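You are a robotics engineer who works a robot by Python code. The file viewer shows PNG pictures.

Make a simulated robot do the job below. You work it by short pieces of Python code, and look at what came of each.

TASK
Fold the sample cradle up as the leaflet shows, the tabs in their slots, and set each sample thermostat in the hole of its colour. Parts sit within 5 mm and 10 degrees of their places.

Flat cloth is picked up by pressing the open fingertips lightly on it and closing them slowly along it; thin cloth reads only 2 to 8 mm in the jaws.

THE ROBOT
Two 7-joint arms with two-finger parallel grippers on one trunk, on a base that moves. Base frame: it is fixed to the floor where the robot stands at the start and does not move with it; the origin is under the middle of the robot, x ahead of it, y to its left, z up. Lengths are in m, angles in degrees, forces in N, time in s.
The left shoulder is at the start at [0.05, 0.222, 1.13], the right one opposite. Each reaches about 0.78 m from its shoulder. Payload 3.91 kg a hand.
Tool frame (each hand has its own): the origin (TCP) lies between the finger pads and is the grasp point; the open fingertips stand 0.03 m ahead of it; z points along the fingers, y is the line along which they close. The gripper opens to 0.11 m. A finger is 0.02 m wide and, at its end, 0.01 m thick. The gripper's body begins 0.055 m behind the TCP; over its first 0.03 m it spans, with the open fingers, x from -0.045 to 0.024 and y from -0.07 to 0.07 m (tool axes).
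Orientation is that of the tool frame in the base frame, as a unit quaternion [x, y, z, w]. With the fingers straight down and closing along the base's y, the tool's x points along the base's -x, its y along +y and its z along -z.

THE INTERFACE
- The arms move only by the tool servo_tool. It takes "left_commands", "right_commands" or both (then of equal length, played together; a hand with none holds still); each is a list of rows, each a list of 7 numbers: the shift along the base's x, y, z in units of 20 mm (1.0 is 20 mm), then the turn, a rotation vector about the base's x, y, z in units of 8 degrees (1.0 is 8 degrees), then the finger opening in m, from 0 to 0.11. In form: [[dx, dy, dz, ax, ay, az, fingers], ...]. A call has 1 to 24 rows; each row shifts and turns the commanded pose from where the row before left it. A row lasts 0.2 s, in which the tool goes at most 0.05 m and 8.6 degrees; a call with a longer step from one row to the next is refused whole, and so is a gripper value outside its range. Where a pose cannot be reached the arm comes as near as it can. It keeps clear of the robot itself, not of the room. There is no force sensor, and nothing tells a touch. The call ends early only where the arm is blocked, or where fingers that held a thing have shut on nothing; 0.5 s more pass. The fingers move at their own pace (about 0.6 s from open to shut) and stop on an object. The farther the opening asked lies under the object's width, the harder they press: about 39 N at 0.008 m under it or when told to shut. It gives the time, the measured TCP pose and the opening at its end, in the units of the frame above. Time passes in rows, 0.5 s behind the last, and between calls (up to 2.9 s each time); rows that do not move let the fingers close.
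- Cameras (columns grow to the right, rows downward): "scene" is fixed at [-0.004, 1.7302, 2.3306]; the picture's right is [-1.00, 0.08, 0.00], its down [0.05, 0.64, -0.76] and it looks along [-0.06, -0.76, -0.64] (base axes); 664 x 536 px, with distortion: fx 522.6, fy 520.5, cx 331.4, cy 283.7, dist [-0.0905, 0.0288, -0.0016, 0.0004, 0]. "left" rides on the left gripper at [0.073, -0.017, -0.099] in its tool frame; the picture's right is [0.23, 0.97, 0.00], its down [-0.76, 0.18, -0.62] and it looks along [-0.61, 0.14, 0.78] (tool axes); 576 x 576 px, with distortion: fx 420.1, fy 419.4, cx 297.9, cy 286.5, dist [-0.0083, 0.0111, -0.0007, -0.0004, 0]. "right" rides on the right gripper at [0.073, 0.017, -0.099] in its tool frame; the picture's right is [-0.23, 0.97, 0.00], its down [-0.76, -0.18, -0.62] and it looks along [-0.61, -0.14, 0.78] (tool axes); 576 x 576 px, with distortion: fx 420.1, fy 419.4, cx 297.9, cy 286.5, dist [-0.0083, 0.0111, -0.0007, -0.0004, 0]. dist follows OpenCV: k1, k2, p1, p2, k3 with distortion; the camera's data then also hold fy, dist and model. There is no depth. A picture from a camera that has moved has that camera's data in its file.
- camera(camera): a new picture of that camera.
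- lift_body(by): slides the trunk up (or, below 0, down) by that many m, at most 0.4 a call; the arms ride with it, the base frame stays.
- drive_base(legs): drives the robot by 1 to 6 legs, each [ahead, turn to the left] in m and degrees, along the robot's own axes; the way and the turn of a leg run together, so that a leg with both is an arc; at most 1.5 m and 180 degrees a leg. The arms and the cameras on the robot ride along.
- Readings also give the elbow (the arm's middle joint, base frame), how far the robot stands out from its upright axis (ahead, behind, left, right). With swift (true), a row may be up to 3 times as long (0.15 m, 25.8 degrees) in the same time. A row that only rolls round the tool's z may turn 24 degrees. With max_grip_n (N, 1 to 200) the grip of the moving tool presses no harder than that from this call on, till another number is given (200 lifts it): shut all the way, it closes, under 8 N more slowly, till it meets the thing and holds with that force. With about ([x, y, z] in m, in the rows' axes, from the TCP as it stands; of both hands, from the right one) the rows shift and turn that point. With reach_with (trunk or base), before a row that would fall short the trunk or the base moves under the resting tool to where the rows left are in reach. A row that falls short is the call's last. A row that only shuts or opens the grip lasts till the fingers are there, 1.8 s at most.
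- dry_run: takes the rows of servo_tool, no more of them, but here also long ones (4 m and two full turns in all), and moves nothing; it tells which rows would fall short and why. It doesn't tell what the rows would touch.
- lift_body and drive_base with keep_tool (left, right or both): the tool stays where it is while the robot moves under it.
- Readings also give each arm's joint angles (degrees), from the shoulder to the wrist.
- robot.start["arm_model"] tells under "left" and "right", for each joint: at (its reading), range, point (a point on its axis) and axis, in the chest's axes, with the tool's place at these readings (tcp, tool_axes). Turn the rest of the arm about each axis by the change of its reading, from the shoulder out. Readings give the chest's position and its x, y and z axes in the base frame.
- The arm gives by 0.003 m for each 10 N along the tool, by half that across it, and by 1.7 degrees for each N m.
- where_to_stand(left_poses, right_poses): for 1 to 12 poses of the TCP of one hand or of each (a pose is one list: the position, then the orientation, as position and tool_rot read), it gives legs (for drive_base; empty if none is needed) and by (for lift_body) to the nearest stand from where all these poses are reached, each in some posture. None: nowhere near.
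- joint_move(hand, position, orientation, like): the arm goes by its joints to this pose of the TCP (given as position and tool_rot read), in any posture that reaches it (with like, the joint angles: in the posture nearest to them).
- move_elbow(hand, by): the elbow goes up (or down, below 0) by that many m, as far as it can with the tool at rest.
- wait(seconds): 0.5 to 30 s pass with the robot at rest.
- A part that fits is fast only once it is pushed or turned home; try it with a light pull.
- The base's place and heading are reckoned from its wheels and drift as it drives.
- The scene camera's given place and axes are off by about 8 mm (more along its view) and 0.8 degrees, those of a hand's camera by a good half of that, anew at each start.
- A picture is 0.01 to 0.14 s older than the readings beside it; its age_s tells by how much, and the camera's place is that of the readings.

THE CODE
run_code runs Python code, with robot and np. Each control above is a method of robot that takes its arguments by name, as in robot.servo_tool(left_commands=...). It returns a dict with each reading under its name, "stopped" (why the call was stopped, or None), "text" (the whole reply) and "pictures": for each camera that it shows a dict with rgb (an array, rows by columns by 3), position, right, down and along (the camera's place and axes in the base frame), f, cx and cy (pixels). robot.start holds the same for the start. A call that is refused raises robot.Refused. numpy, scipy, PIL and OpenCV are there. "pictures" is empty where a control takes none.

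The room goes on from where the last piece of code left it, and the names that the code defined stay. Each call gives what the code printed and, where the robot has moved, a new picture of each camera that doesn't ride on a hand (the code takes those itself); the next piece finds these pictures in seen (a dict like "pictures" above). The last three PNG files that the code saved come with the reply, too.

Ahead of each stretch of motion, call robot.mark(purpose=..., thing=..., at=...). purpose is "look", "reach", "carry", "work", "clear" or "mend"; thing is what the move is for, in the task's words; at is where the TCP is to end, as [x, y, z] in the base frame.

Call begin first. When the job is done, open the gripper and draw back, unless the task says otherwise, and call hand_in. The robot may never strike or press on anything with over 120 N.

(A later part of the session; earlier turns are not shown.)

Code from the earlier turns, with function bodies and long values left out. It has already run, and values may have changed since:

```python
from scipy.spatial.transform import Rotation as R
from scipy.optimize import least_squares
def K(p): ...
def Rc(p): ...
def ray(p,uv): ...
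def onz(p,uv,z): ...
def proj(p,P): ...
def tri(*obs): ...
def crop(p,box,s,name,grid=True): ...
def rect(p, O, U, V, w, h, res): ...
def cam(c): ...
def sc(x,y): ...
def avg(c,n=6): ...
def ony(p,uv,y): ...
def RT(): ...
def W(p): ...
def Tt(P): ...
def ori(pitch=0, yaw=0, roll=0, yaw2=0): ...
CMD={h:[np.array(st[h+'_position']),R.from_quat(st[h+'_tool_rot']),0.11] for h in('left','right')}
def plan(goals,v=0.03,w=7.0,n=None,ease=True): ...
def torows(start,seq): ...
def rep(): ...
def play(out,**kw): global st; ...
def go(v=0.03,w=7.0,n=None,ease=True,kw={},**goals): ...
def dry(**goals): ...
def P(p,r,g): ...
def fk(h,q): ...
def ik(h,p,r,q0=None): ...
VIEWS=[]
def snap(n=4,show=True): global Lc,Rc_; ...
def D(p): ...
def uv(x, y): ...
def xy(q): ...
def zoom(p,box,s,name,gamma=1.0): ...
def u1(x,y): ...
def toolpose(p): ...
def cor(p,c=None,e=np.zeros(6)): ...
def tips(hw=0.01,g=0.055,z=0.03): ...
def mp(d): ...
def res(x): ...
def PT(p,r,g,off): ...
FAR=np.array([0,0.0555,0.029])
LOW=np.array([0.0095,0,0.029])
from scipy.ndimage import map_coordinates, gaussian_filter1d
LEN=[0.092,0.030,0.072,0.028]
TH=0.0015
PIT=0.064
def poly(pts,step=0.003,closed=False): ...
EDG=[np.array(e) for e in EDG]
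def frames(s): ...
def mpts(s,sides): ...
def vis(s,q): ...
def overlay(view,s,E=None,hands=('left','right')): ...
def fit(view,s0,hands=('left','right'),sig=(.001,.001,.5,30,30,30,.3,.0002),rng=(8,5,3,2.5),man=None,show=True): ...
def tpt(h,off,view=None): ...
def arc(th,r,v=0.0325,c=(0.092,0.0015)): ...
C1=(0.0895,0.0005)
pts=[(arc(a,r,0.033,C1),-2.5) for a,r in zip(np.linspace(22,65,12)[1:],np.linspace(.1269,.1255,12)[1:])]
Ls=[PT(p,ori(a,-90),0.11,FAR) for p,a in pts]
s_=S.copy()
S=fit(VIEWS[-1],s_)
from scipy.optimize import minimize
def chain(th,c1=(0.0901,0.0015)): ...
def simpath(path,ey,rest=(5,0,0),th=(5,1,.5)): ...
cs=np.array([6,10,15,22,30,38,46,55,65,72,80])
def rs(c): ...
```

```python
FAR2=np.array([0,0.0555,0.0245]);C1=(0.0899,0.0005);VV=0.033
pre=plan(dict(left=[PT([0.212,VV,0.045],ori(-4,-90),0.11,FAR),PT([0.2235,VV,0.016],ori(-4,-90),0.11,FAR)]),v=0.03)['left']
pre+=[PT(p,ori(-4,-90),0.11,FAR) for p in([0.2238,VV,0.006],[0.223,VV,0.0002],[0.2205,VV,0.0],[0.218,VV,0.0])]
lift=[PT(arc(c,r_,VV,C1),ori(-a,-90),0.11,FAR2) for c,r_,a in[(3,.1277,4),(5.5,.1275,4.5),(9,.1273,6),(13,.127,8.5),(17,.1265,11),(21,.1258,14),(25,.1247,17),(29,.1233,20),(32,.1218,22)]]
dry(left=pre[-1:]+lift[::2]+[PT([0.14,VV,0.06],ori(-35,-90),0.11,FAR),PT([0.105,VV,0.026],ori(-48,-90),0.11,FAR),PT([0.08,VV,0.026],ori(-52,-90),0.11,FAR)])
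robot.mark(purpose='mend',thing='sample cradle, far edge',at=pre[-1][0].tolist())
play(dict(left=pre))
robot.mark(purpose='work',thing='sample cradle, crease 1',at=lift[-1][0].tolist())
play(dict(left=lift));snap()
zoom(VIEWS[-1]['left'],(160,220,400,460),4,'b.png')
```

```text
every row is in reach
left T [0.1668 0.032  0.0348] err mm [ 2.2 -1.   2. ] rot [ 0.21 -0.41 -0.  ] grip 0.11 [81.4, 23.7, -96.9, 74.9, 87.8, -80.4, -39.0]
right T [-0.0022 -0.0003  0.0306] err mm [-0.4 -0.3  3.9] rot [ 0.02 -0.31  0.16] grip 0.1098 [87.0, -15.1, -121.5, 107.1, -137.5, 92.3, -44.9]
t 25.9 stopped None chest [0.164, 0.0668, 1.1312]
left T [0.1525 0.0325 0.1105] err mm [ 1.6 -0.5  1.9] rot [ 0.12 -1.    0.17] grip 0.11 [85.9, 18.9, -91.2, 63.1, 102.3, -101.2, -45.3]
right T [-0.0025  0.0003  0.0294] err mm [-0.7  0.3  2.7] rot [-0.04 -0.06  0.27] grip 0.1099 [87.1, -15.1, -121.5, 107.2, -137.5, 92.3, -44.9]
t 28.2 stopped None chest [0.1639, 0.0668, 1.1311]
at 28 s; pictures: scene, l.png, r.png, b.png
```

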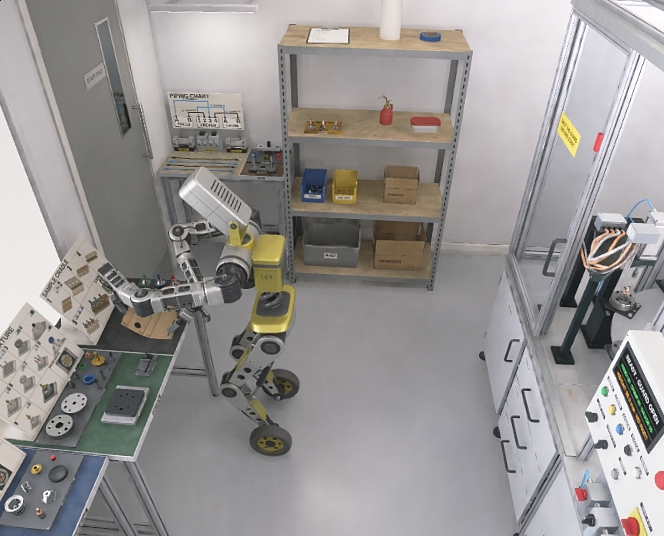

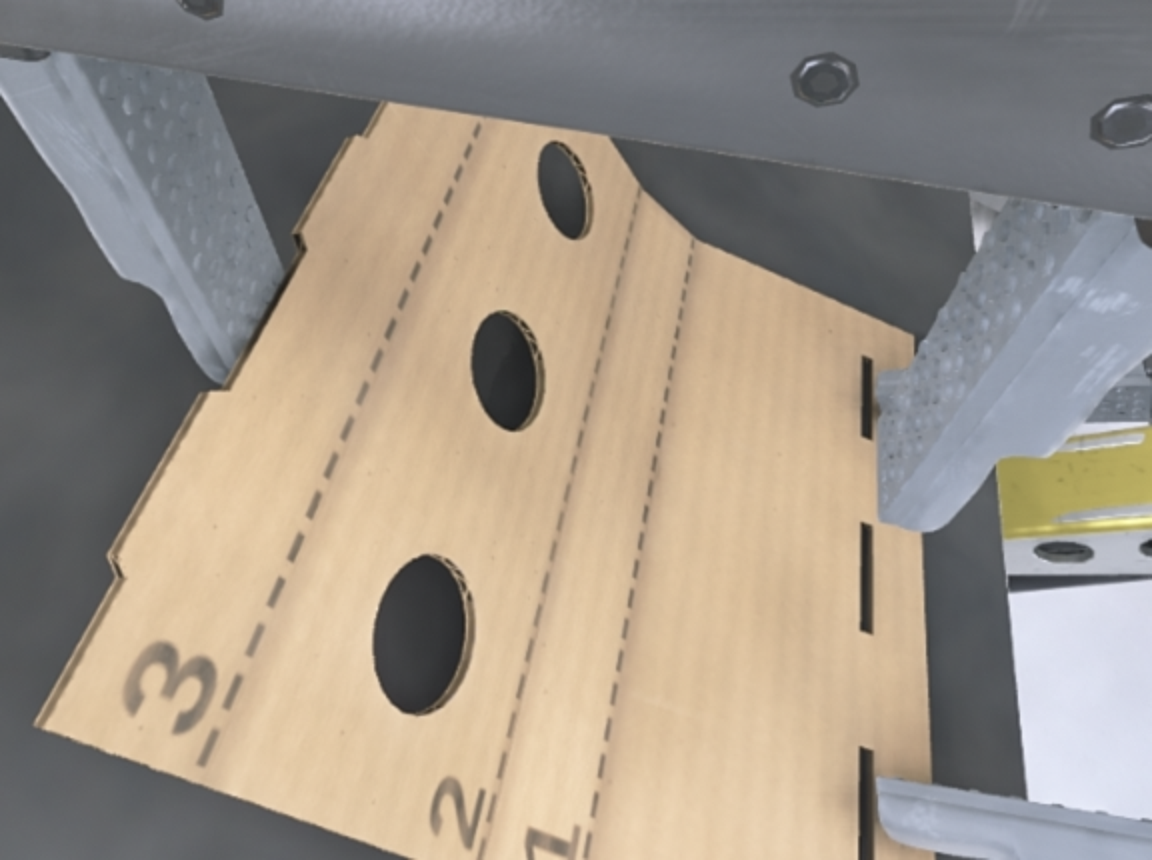

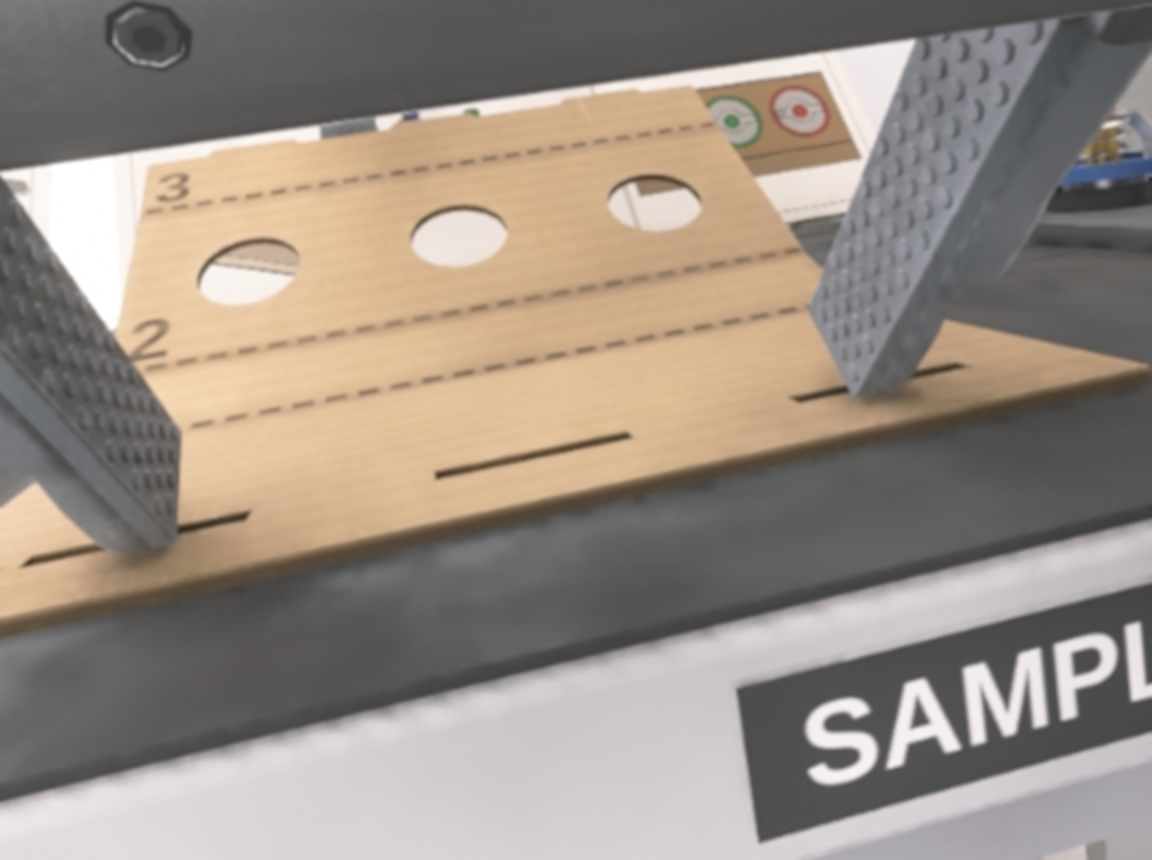

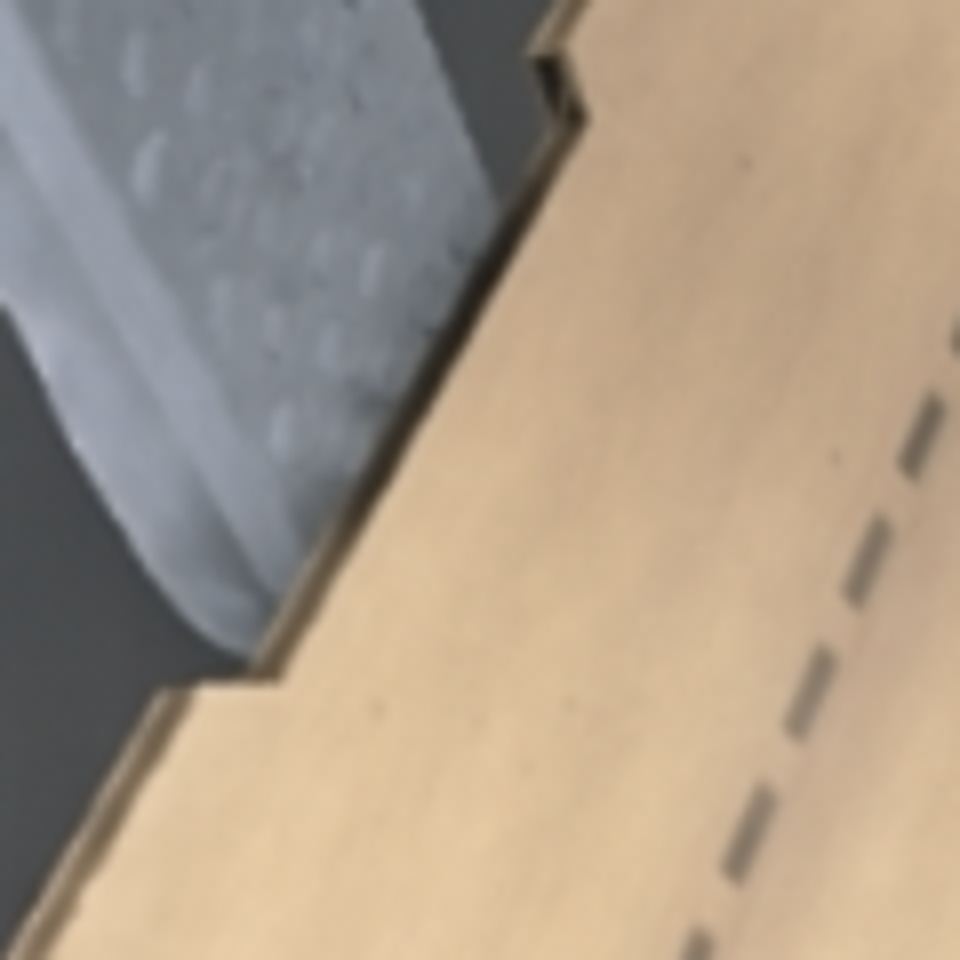

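```python
s_=S.copy();s_[3:7]=[22,14,5,0.4];S=fit(VIEWS[-1],s_,show=False);print(tpt('left',FAR),tpt('right',LOW))
```

```text
base du,dv mm [-2.2 -1.1] yaw 0.53 creases [22.5 14.1  3. ] tilt 0.44 dz 0.0 n [[112, 10, 118, 51], [135, 4, 135, 83]] rms 0.30
c2 [0.1174 0.     0.0139] c3 [0.1749 0.0006 0.0573] edge [0.1964 0.0008 0.0753] tab [0.1987 0.0008 0.0772]
left TCP [0.1514 0.0314 0.1102] -cmd mm [ 0.5 -1.6  1.6] rot [ 0.06 -1.09  0.23]
right TCP [-0.0027 -0.0004  0.0304] -cmd mm [-0.9 -0.4  3.7] rot [0.11 0.04 0.25]
[0.1929 0.0317 0.0633] [ 0.0111 -0.0003  0.0032]
at 28 s; pictures: none, as the robot has not moved
```

```python
wp=[PT(arc(c,r_,VV,C1),ori(-a,-90),0.11,FAR) for c,r_,a in[(37,.112,26),(44,.103,31),(55,.084,37),(68,.06,43),(80,.04,47),(87,.025,49)]]
robot.mark(purpose='work',thing='sample cradle, crease 1',at=wp[-1][0].tolist())
o=plan(dict(left=wp),v=0.011);o['right']=[PT([0.012,0,max(-0.0005-0.001*(i+1),-0.003)],ori(45),0.11,LOW) for i in range(len(o['left']))]
play(o);snap()
s_=S.copy();s_[3:7]=[88,2,1,1]
S=fit(VIEWS[-1],s_,sig=(.002,.001,.5,30,30,30,2,.0002));print(tpt('left',FAR),tpt('right',LOW))
```

```text
left T [0.0767 0.0329 0.0901] err mm [ 0.  -0.1  3.7] rot [ 0.21 -0.37 -0.15] grip 0.1099 [84.7, 15.8, -105.4, 58.4, 126.7, -110.3, -47.3]
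right T [-0.0028  0.0002  0.0291] err mm [-1.   0.2  4.9] rot [-0.   -0.57  0.27] grip 0.1099 [87.0, -15.2, -121.7, 107.2, -137.8, 92.5, -44.7]
t 31.0 stopped None chest [0.1643, 0.0683, 1.1297]
base du,dv mm [-3.1 -0.7] yaw 0.66 creases [ 96.6 -10.2   3.9] tilt 1.08 dz -0.0 n [[26, 8, 10, 6], [134, 0, 2, 0]] rms 0.45
c2 [0.0848 0.0004 0.0329] c3 [0.0879 0.0004 0.1049] edge [0.0872 0.0004 0.1329] tab [0.0871 0.0004 0.1359]
left TCP [0.0766 0.0323 0.0901] -cmd mm [-0.1 -0.7  3.8] rot [ 0.19 -0.07 -0.2 ]
right TCP [-0.003   0.0002  0.0303] -cmd mm [-1.2  0.2  6.1] rot [ 0.08 -0.29  0.29]
[0.0912 0.0325 0.0292] [0.0109 0.0003 0.0032]
at 31 s; pictures: scene, l.png, r.png
```

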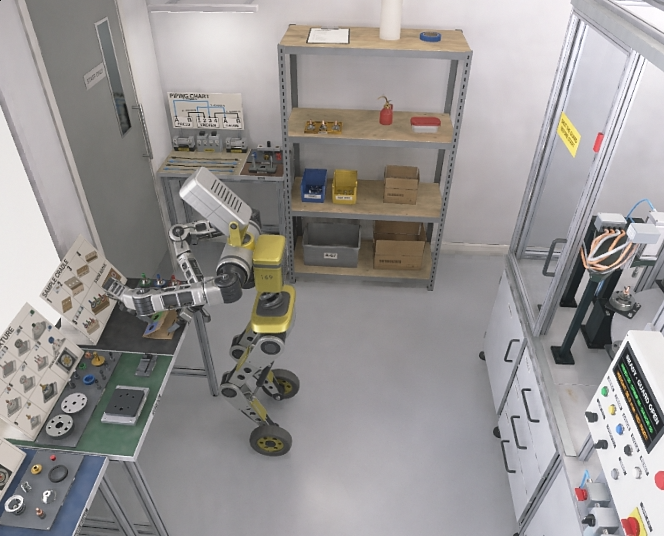

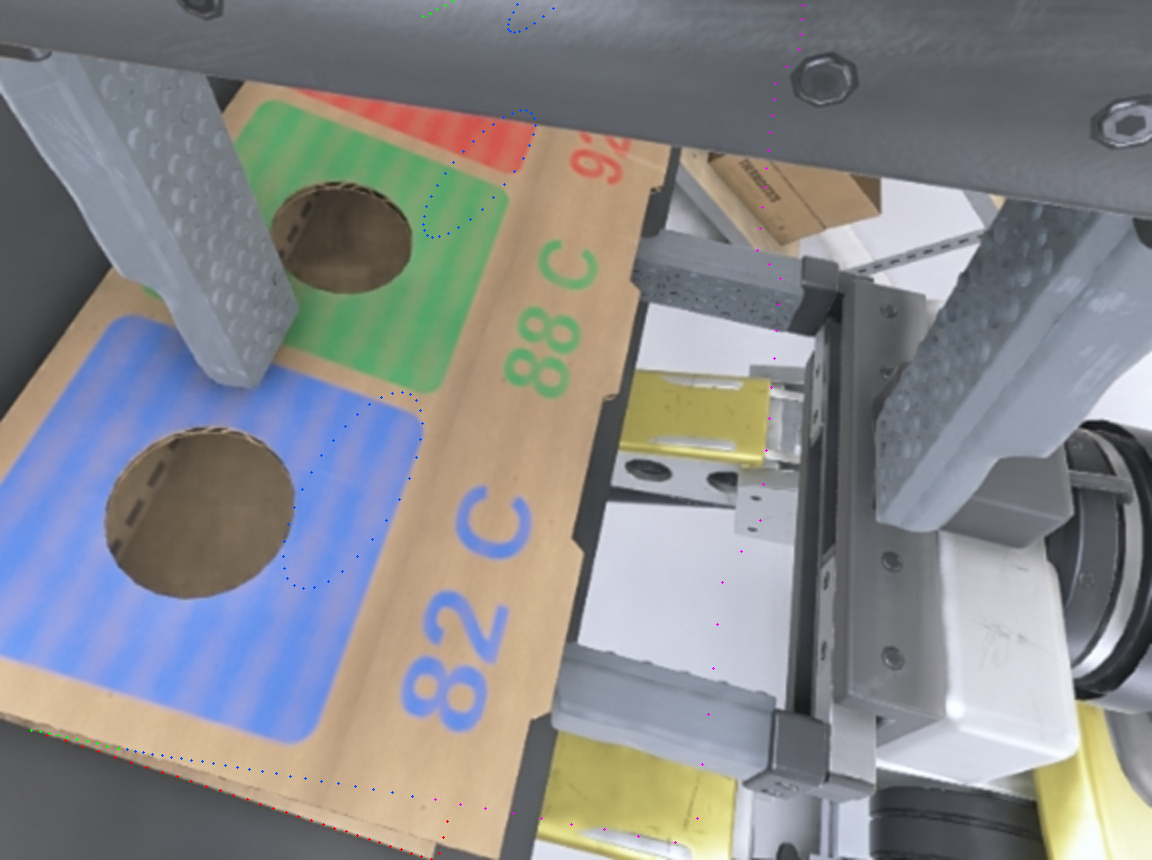

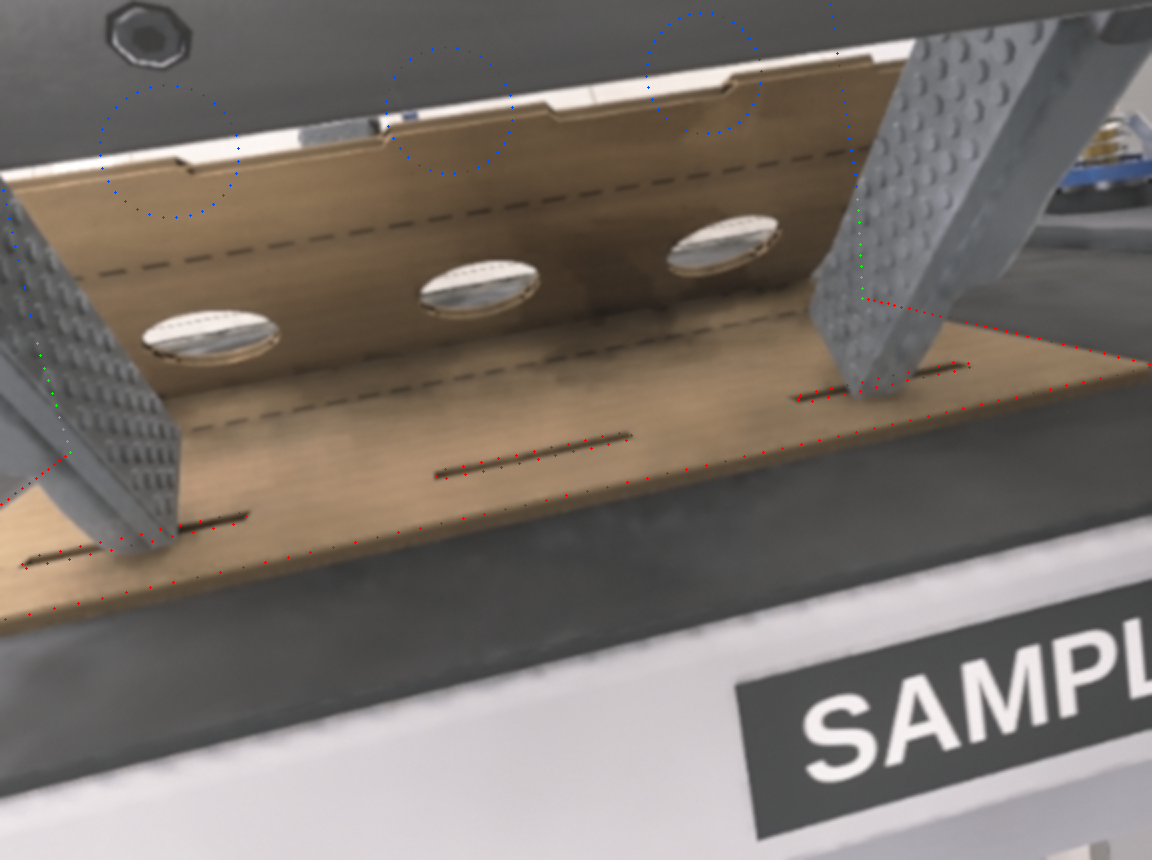

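```python
HL,HM,HR=[(.0358,c) for c in(PIT,0,-PIT)]
s_=S.copy();s_[3:7]=[5,140,1,0.3]
S=fit(VIEWS[-1],s_,rng=(3,2.5),man=[('left',2,(*HL,-1),(200,512)),('left',2,(*HM,-1),(342,236)),('right',2,(*HM,1),(479,285)),('right',2,(*HL,1),(211,334)),('right',2,(*HR,1),(723,242)),('right',3,(.028,-.0163,1),(553,118))]);print(tpt('left',FAR),tpt('right',LOW))
```

```text
base du,dv mm [-3.3  0.2] yaw 0.48 creases [  8.3 138.4   2.4] tilt 0.68 dz -0.1 n [[0, 0, 26, 52], [134, 1, 18, 48]] rms 0.45
c2 [0.1183 0.0012 0.0071] c3 [0.0577 0.0007 0.0459] edge [0.0335 0.0005 0.06  ] tab [0.0309 0.0005 0.0615]
left TCP [0.0761 0.0318 0.0908] -cmd mm [-0.5 -1.2  4.4] rot [ 0.21 -0.06 -0.15]
right TCP [-0.0026  0.0005  0.03  ] -cmd mm [-0.8  0.5  5.7] rot [ 0.1  -0.21  0.26]
[0.0907 0.032  0.0299] [0.0113 0.0006 0.0028]
at 31 s; pictures: l.png, r.png
```

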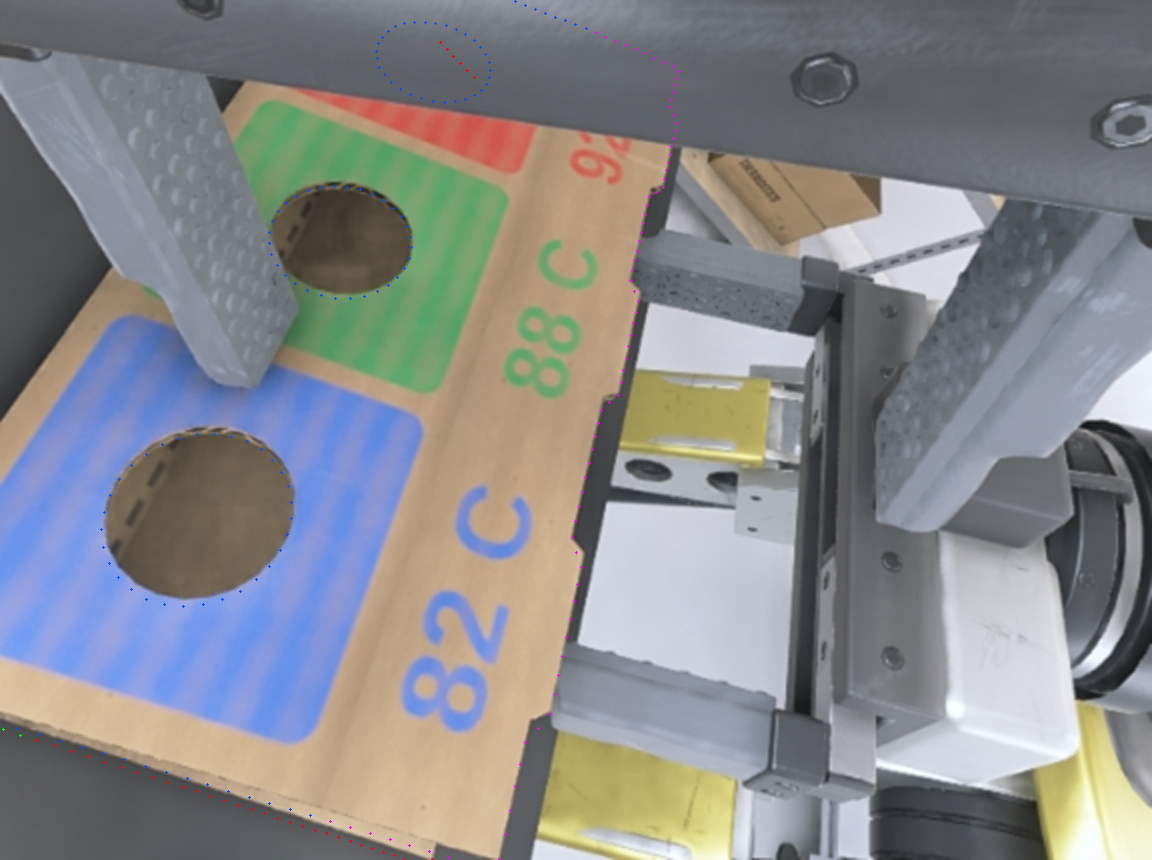

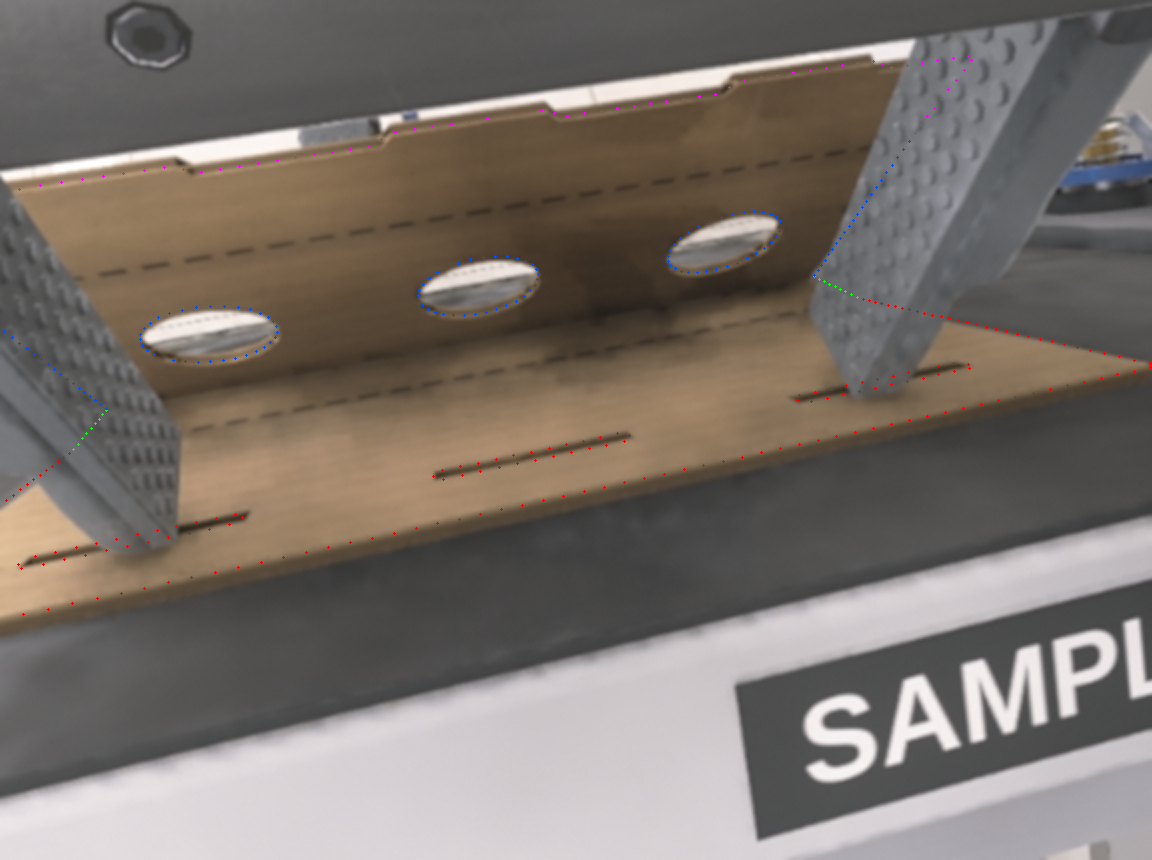

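```python
C2=(0.1183,0.005)
wp=[PT(arc(c,r_,VV,C2),ori(-49,-90),0.11,FAR) for c,r_ in[(128,.036),(112,.037),(96,.038),(80,.04)]]
robot.mark(purpose='mend',thing='sample cradle, crease 2',at=wp[-1][0].tolist())
go(left=wp,v=0.01);snap();
```

```text
left T [0.1106 0.0322 0.1052] err mm [-0.1 -0.8 -0.1] rot [ 0.14  0.11 -0.21] grip 0.1098 [87.0, 8.2, -111.0, 42.4, 130.2, -115.5, -56.1]
right T [-0.0027  0.0001  0.0291] err mm [-0.9  0.1  4.9] rot [ 0.09 -0.41  0.31] grip 0.1099 [86.9, -15.2, -121.8, 107.0, -137.9, 92.4, -44.7]
t 33.3 stopped None chest [0.1643, 0.0677, 1.1308]
at 33 s; pictures: scene, l.png, r.png
```

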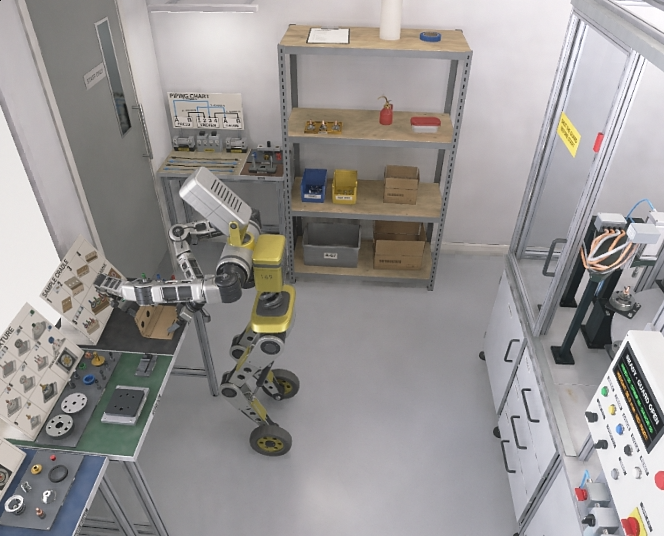

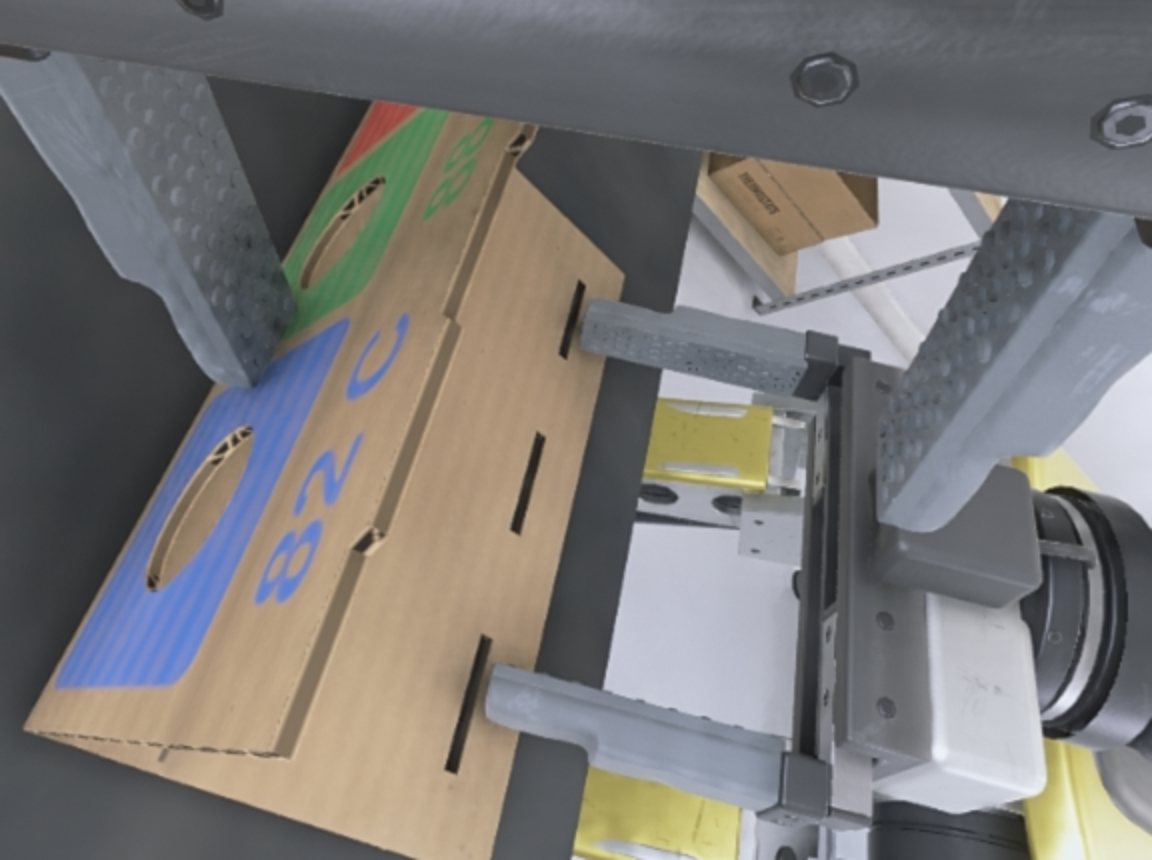

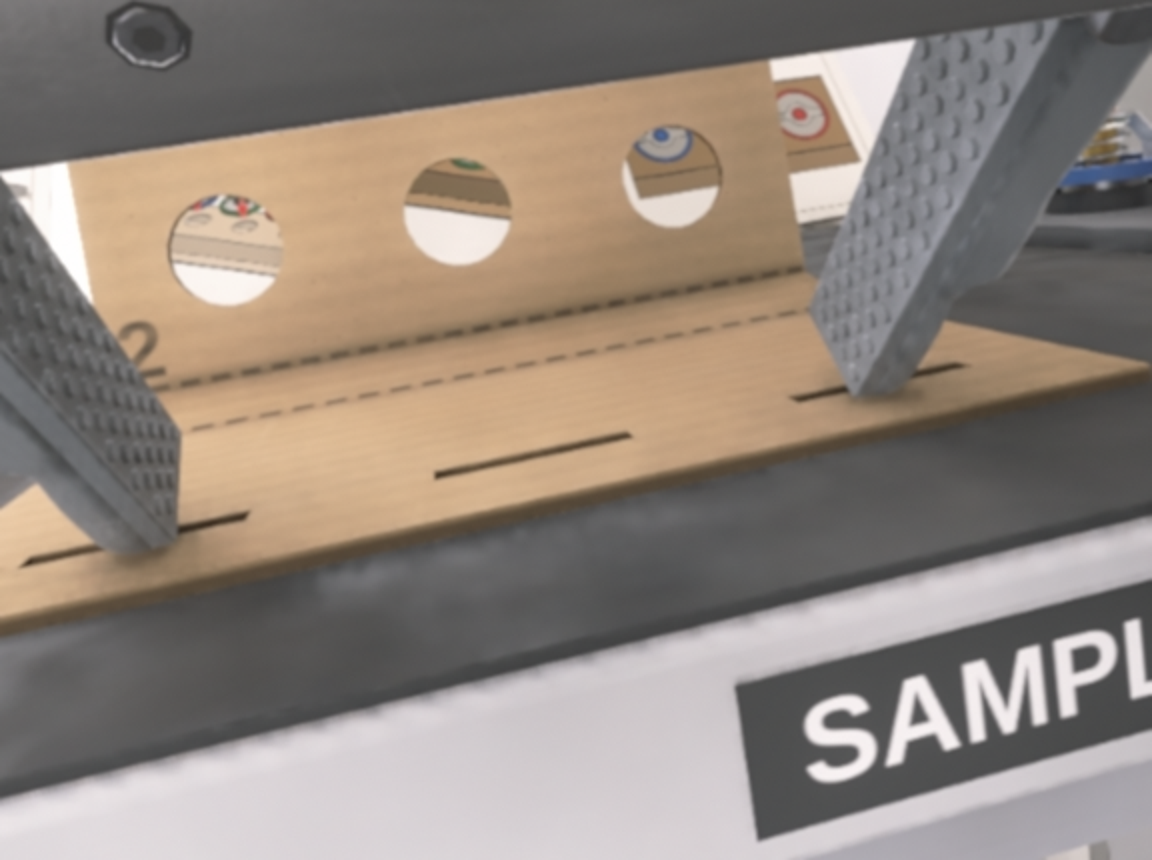

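```python
HOFF=0.0
def frames(s):
    Rz=R.from_euler('z',s[2],degrees=True);o=np.array([s[0],s[1],TH+s[7]]);a=s[6];F=[]
    for k in range(4):
        if k: a+=s[2+k];o=o+HOFF*n
        c,sn=np.cos(np.radians(a)),np.sin(np.radians(a));d,v_,n=Rz.apply([[c,0,sn],[0,1,0],[-sn,0,c]])
        if k: o=o-HOFF*n
        F.append((o,d,v_,n));o=o+d*LEN[k]
    return F
def fit(view,s0,hands=('left','right'),sig=(.001,.001,.5,30,30,30,.5,.0002),rng=(6,4,2.5),man=None,show=True):
    s0=np.array(s0,float);x=np.r_[s0,np.zeros(12)];sg=np.r_[sig,np.tile([.0008]*3+[.002]*3,2)];xp=x.copy()
    for rr in ([0] if man else [])+list(rng):
        data=[]
        for i,h in enumerate(('left','right')):
            if h not in hands or rr==0: continue
            q=cor(view[h],e=x[8+6*i:14+6*i]);sides,Pm,N,ks,ok=vis(x[:8],q);F=frames(x[:8])
            Tn=np.cross(np.array([F[k][3] for k in ks]),N)
            a=proj(q,W(Pm));tt=proj(q,W(Pm+Tn*1e-4))-a;nn=proj(q,W(Pm+N*1e-4))-a
            n=np.c_[-tt[:,1],tt[:,0]];n/=np.linalg.norm(n,axis=1)[:,None];n*=np.sign((n*nn).sum(1))[:,None]
            ok&=(a>6).all(1)&(a<569).all(1)
            ts=np.arange(-rr-3,rr+3.01,.25);XY=a[:,None]+ts[None,:,None]*n[:,None];im=q['rgb'].astype(float)
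            Rr,G,B=[map_coordinates(im[...,c],[XY[...,1],XY[...,0]],order=1) for c in(0,1,2)]
            sig_=Rr*np.clip((Rr-B)/(Rr+5)/0.2,0,1)*.5+Rr*.5;good=(Rr-B)>0.15*Rr
            if sides[2]<0:
                vv=np.vstack(EDG)[:,1];hole=(ks==2)&(abs(vv)<.09)
                for m,sg_ in((hole&(vv>.03),B-Rr),(hole&(abs(vv)<.03),G-Rr),(hole&(vv<-.03),Rr-G)):
                    sig_[m]=sg_[m];good[m]=sg_[m]>25
            g=gaussian_filter1d(sig_,2,axis=1,order=1);g[:,:12]=0;g[:,-12:]=0;j=g.argmax(1);ii=np.arange(len(j));jj=np.minimum(j+8,len(ts)-1)
            ok&=(g[ii,j]>1.5)&good[ii,jj]&(j>12)&(j<len(ts)-13)
            data.append((i,h,sides,ok,(a+ts[j][:,None]*n)[ok],n[ok],ks[ok]))
        def f(x):
            r=[(x-xp)/sg]
            for i,h,sides,ok,a,n,_ in data:
                if not ok.any(): continue
                q=cor(view[h],e=x[8+6*i:14+6*i]);e=((proj(q,W(mpts(x[:8],sides)[0][ok]))-a)*n).sum(1)
                c=max(rr/4,.6);r.append(np.sign(e)*c*np.sqrt(np.log1p((e/c)**2))/1.0)
            for h,k,(a_,b_,c_),pix in (man or []):
                i=int(h=='right');o,d,v_,n=frames(x[:8])[k];r.append((proj(cor(view[h],e=x[8+6*i:14+6*i]),W(o+a_*d+b_*v_+c_*TH*n))[0]-uv(*pix))/(1. if rr==0 else 2.))
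            return np.concatenate(r)
        so=least_squares(f,x,x_scale=sg,max_nfev=15);x=so.x
    s=x[:8];E=x[8:].reshape(2,6)
    print('base du,dv mm',np.round(s[:2]*1000,1),'yaw %.2f'%s[2],'creases',np.round(s[3:6],1),'tilt %.2f dz %.1f'%(s[6],s[7]*1000),'n',[np.bincount(d[6],minlength=4).tolist() for d in data],'rms %.2f'%np.sqrt(np.mean(so.fun[20:]**2)))
    F=frames(s);print('c2',F[2][0],'c3',F[3][0],'edge',F[3][0]+F[3][1]*.028,'tab',F[3][0]+F[3][1]*.031)
    view['E']=E;view['s']=s
    for i,h in enumerate(('left','right')):
        tp,Rt=cor(view[h],e=E[i])['T'];view[h]['Tfit']=(tp,Rt);print(h,'TCP',Tt(tp),'-cmd mm',np.round(RT().inv().apply(tp-CMD[h][0])*1000,1),'rot',np.round(np.degrees(RT().inv().apply((Rt*CMD[h][1].inv()).as_rotvec())),2))
    if show: overlay(view,s,E)
    return s
s_=S.copy();s_[3:7]=[7,77,1,0.3];Sprev=S.copy()
man=[('left',3,(.028,.1,-1),(278,754)),('left',3,(.028,.1,1),(291,758)),('left',2,(0,.1,-1),(25,728)),('right',2,(*HM,1),(458,210)),('right',2,(*HL,1),(226,249)),('right',2,(*HR,1),(671,175))]
for HOFF in(-0.0015,0.0015,0):
    print('HOFF',HOFF);fit(VIEWS[-2],Sprev,show=False);S=fit(VIEWS[-1],s_,rng=(3,2.5),man=man)
o,d,v_,n=frames(S)[2];print(tpt('left',FAR),'gap',-(tpt('left',FAR)-o)@n-TH)
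```

```text
HOFF -0.0015
base du,dv mm [-2.2 -0.2] yaw 0.44 creases [ 14.4 133.6  -1.1] tilt 1.09 dz -0.2 n [[27, 1, 72, 58], [134, 0, 17, 47]] rms 0.38
c2 [0.118  0.0007 0.0083] c3 [0.0562 0.0002 0.0453] edge [0.0325 0.0001 0.0601] tab [0.0299 0.     0.0617]
left TCP [0.075  0.0327 0.0907] -cmd mm [-35.7  -0.3 -14.6] rot [ 0.17 -0.03 -0.17]
right TCP [-0.0023  0.0004  0.0302] -cmd mm [-0.6  0.4  6. ] rot [ 0.12 -0.24  0.24]
base du,dv mm [-2.7 -0.3] yaw 0.47 creases [15.4 65.3  9.7] tilt 0.19 dz -0.1 n [[160, 10, 29, 22], [134, 0, 122, 0]] rms 0.37
c2 [0.1167 0.0007 0.0085] c3 [0.128  0.0008 0.0794] edge [0.1277 0.0008 0.1074] tab [0.1277 0.0008 0.1104]
left TCP [0.1088 0.0329 0.1063] -cmd mm [-1.9 -0.1  1. ] rot [ 0.09 -0.04 -0.14]
right TCP [-0.0025  0.0002  0.0298] -cmd mm [-0.7  0.2  5.6] rot [ 0.11 -0.21  0.2 ]
HOFF 0.0015
base du,dv mm [-3.1 -0.2] yaw 0.46 creases [  7.9 140.5  -1.9] tilt 0.89 dz -0.3 n [[26, 1, 72, 59], [133, 2, 39, 17]] rms 0.38
c2 [0.1192 0.0008 0.01  ] c3 [0.0574 0.0003 0.0468] edge [0.0338 0.0001 0.0619] tab [0.0313 0.0001 0.0635]
left TCP [0.0761 0.0327 0.0923] -cmd mm [-34.6  -0.3 -13. ] rot [ 0.19 -0.06 -0.17]
right TCP [-0.0028  0.0003  0.0299] -cmd mm [-1.   0.3  5.7] rot [ 0.11 -0.21  0.25]
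base du,dv mm [-3.  -0.3] yaw 0.49 creases [10.5 74.9 -1.6] tilt 0.13 dz -0.1 n [[160, 10, 17, 36], [134, 3, 123, 0]] rms 0.42
c2 [0.1199 0.0007 0.0085] c3 [0.1255 0.0008 0.0803] edge [0.1284 0.0008 0.1081] tab [0.1288 0.0008 0.1111]
left TCP [0.1092 0.0329 0.1065] -cmd mm [-1.5 -0.1  1.2] rot [ 0.11  0.07 -0.19]
right TCP [-0.0027  0.0001  0.0297] -cmd mm [-0.9  0.1  5.5] rot [ 0.12 -0.34  0.26]
HOFF 0
base du,dv mm [-2.6 -0.2] yaw 0.45 creases [ 13.2 134.9  -0.8] tilt 0.97 dz -0.3 n [[27, 1, 72, 58], [133, 0, 42, 18]] rms 0.38
c2 [0.1185 0.0007 0.01  ] c3 [0.0568 0.0003 0.0471] edge [0.033  0.0001 0.0619] tab [0.0304 0.0001 0.0635]
left TCP [0.0755 0.0327 0.0925] -cmd mm [-35.3  -0.3 -12.8] rot [ 0.2  -0.05 -0.19]
right TCP [-0.0025  0.0003  0.03  ] -cmd mm [-0.7  0.3  5.8] rot [ 0.12 -0.19  0.26]
base du,dv mm [-2.8 -0.3] yaw 0.50 creases [12.9 70.6  1.4] tilt 0.25 dz -0.1 n [[160, 10, 21, 35], [134, 3, 123, 0]] rms 0.38
c2 [0.1184 0.0007 0.0086] c3 [0.1262 0.0008 0.0802] edge [0.1285 0.0008 0.1081] tab [0.1287 0.0008 0.1111]
left TCP [0.1092 0.0329 0.1064] -cmd mm [-1.6 -0.1  1.1] rot [ 0.1   0.04 -0.15]
right TCP [-0.0028  0.0002  0.0299] -cmd mm [-1.   0.2  5.7] rot [ 0.11 -0.3   0.22]
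[0.1236 0.033  0.0455] gap -1.389540390088202e-05
at 33 s; pictures: l.png, r.png
```

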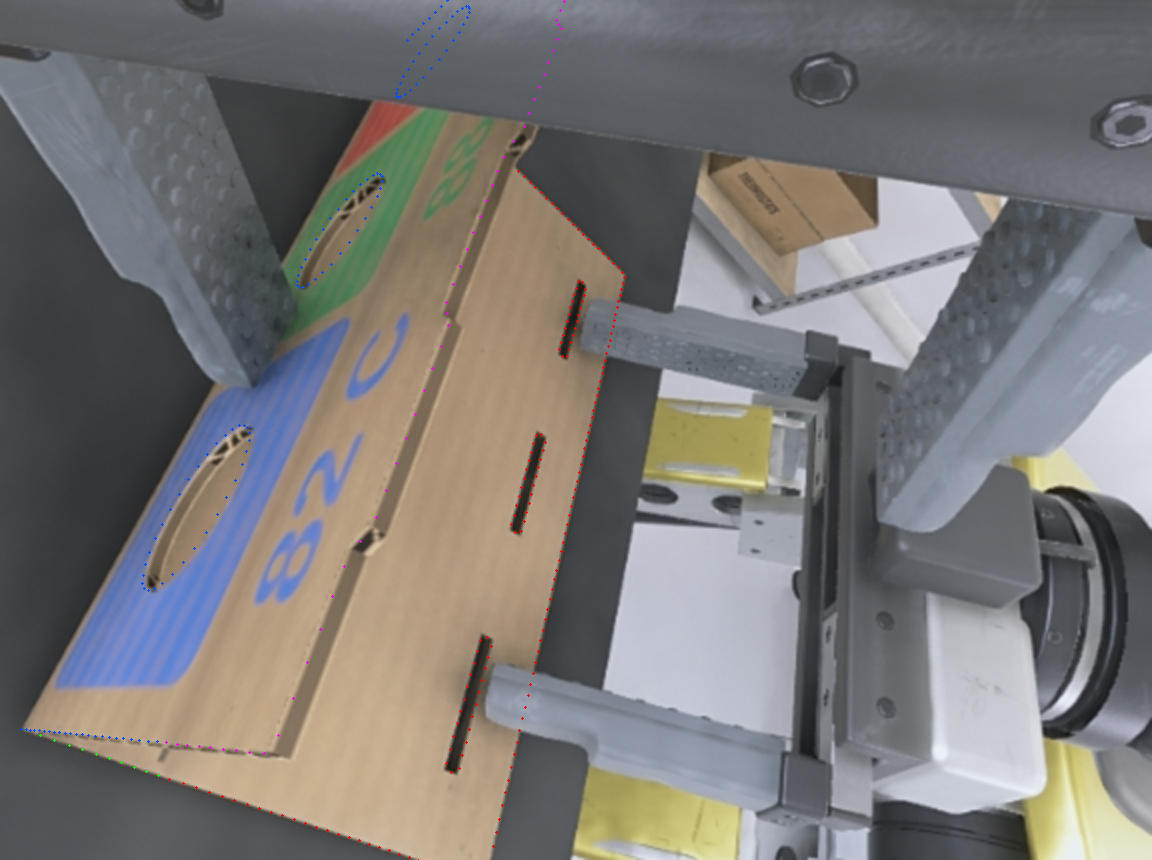

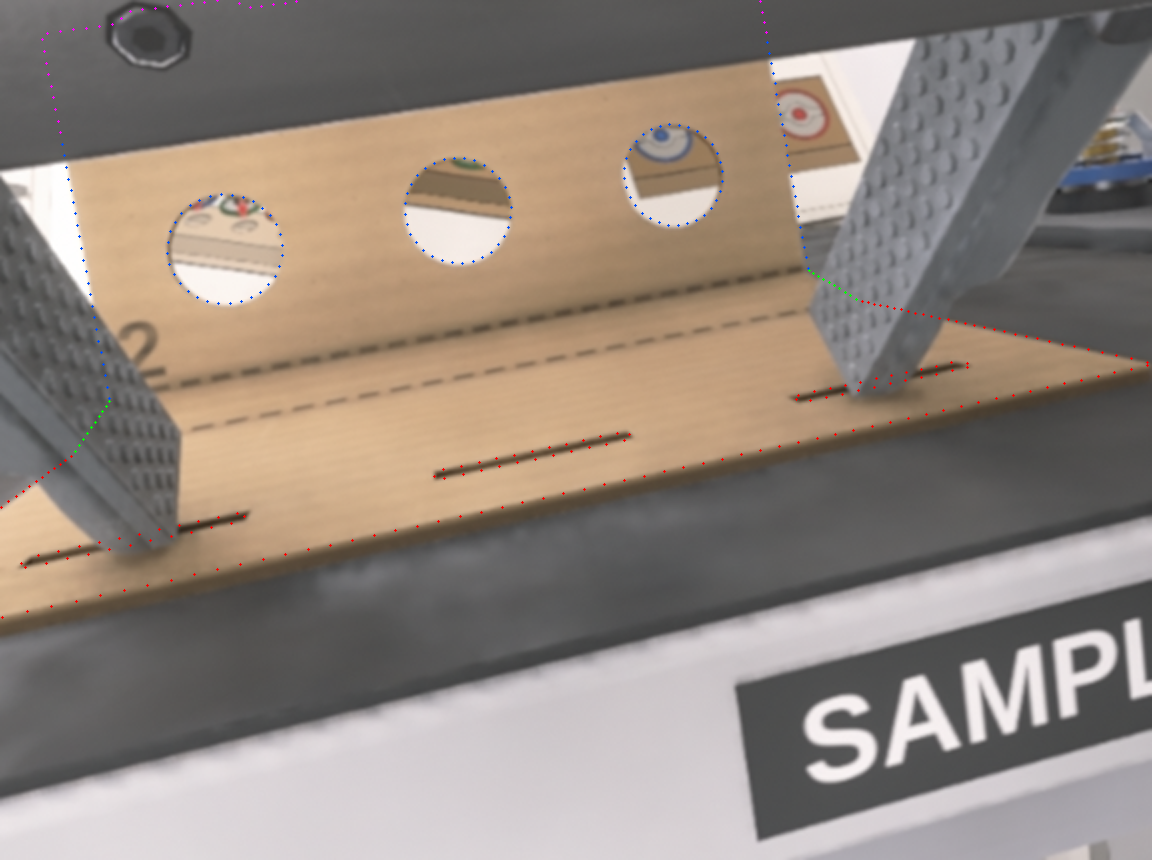

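```python
def FARg(g,z=0.029): return np.array([0,g/2+0.0005,z])
C2=(0.1195,0.006)
wp=[PT(arc(c,r_,VV,C2),ori(-a,-90),g,FARg(g)) for c,r_,a,g in[(72,.055,38,.085),(68,.07,28,.055),(66,.083,20,.03)]]
dry(left=wp)
robot.mark(purpose='reach',thing='sample cradle, tab wall',at=wp[-1][0].tolist())
go(left=wp,v=0.015,w=5);snap();
```

```text
every row is in reach
left T [0.1504 0.0331 0.1159] err mm [1.7 0.1 1.5] rot [ 0.1  -0.07  0.03] grip 0.0301 [97.5, 18.1, -111.3, 65.8, 118.2, -90.6, -47.8]
right T [-0.0026  0.0001  0.0291] err mm [-0.8  0.1  4.9] rot [ 0.09 -0.41  0.31] grip 0.1099 [87.1, -15.2, -121.6, 107.2, -137.7, 92.5, -44.7]
t 35.1 stopped None chest [0.1652, 0.0681, 1.1291]
at 35 s; pictures: scene, l.png, r.png
```

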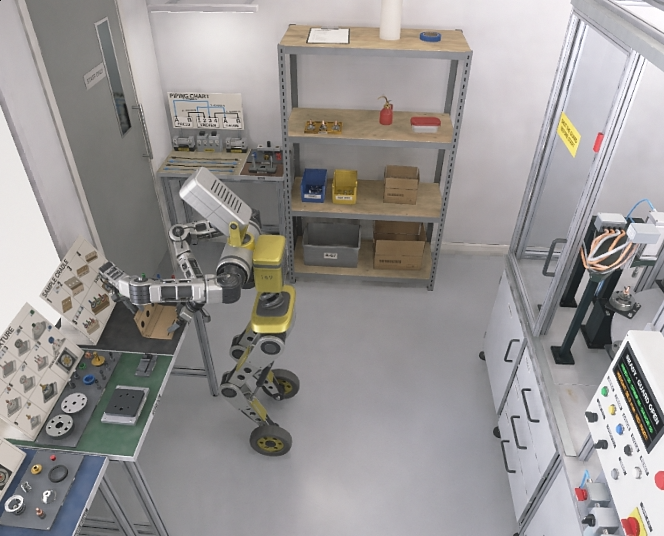

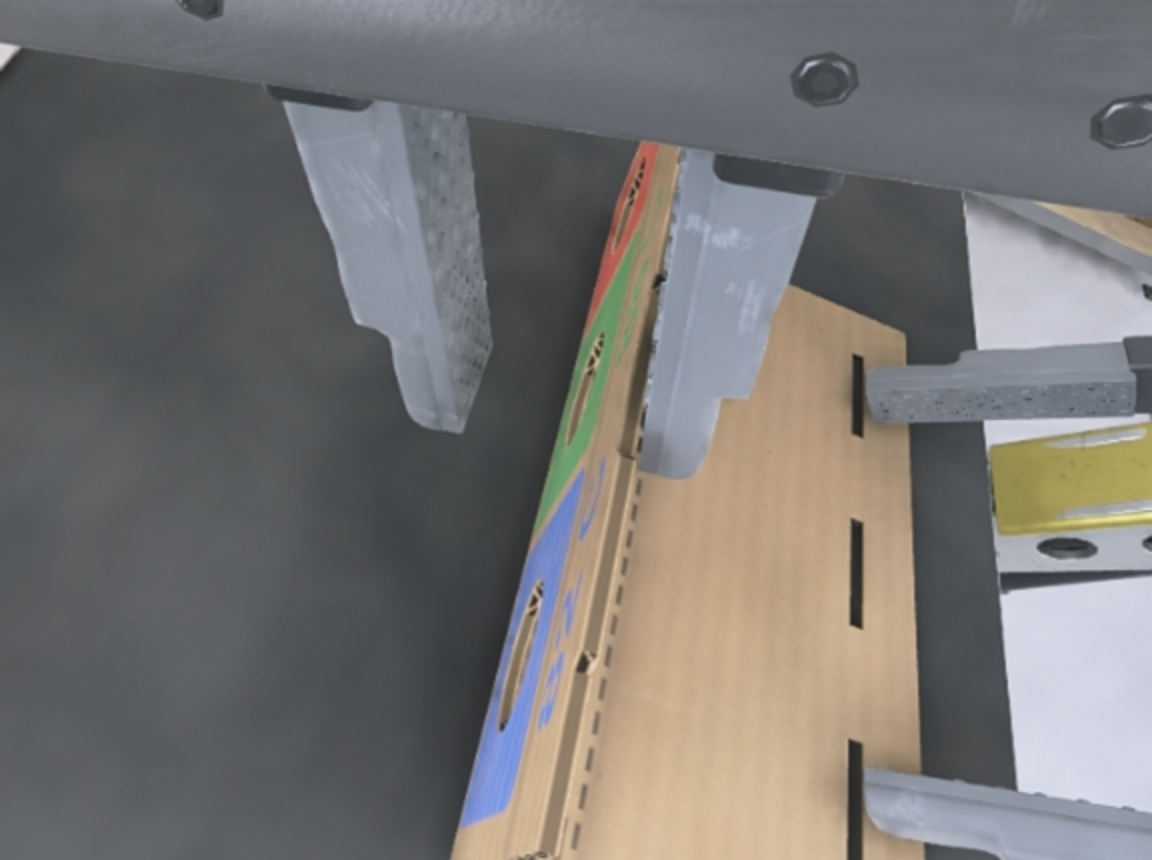

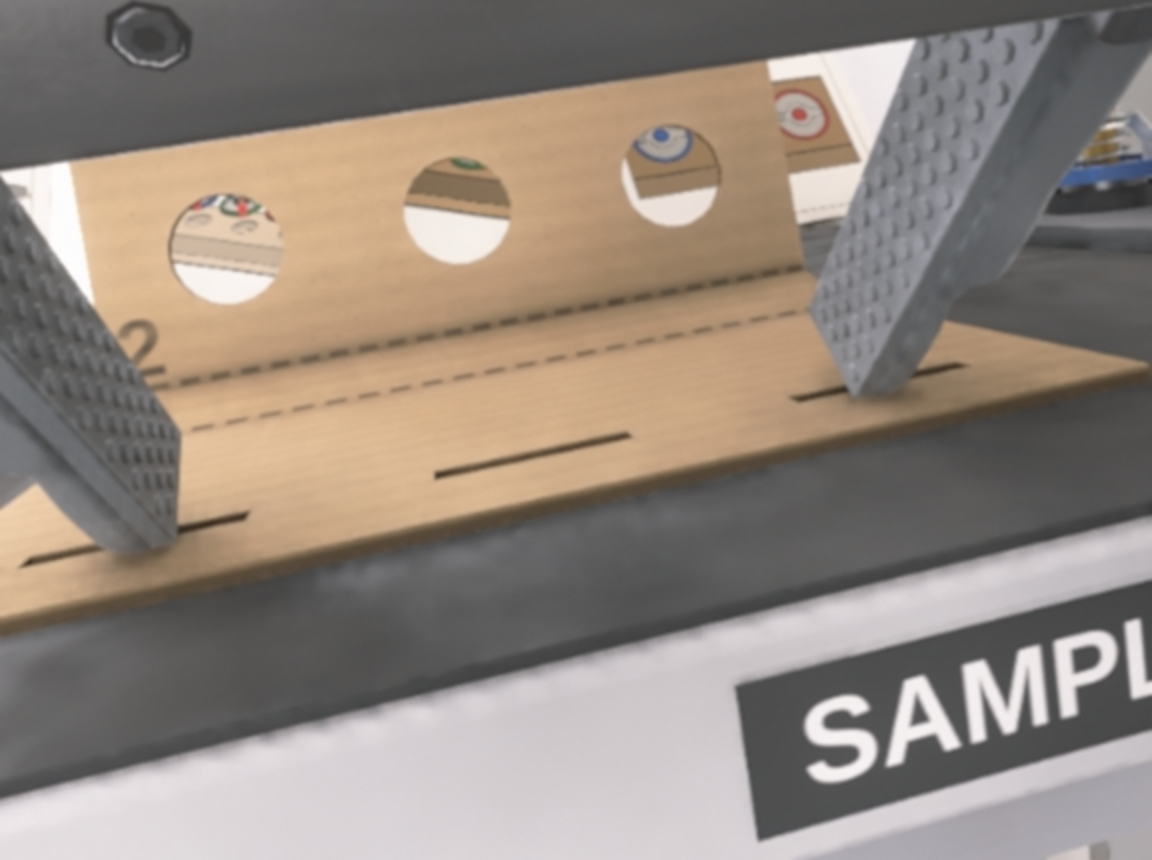

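```python
s_=S.copy();s_[4]-=2;S=fit(VIEWS[-1],s_)
o,d,v_,n=frames(S)[3]
for off in([0,-0.0155,0.029],[0,-0.0155,0.01]):
    p=tpt('left',off);print(p,'along',(p-o)@d,'gap inner',(p-o)@n-TH)
```

```text
base du,dv mm [-2.5 -0.7] yaw 0.52 creases [13.5 69.4 -1.4] tilt 0.36 dz -0.2 n [[115, 0, 102, 39], [135, 3, 119, 0]] rms 0.37
c2 [0.1186 0.0004 0.0091] c3 [0.1271 0.0005 0.0806] edge [0.131  0.0005 0.1083] tab [0.1315 0.0005 0.1113]
left TCP [0.148  0.0327 0.1151] -cmd mm [-0.6 -0.3  0.7] rot [ 0.17 -0.06  0.02]
right TCP [-0.0031 -0.0001  0.03  ] -cmd mm [-1.3 -0.1  5.8] rot [ 0.12 -0.32  0.23]
[0.1236 0.0328 0.0931] along 0.011945058547349771 gap inner 0.003446171084423666
[0.13   0.0327 0.111 ] along 0.030545363160082734 gap inner -0.0004289360014576439
at 35 s; pictures: l.png, r.png
```

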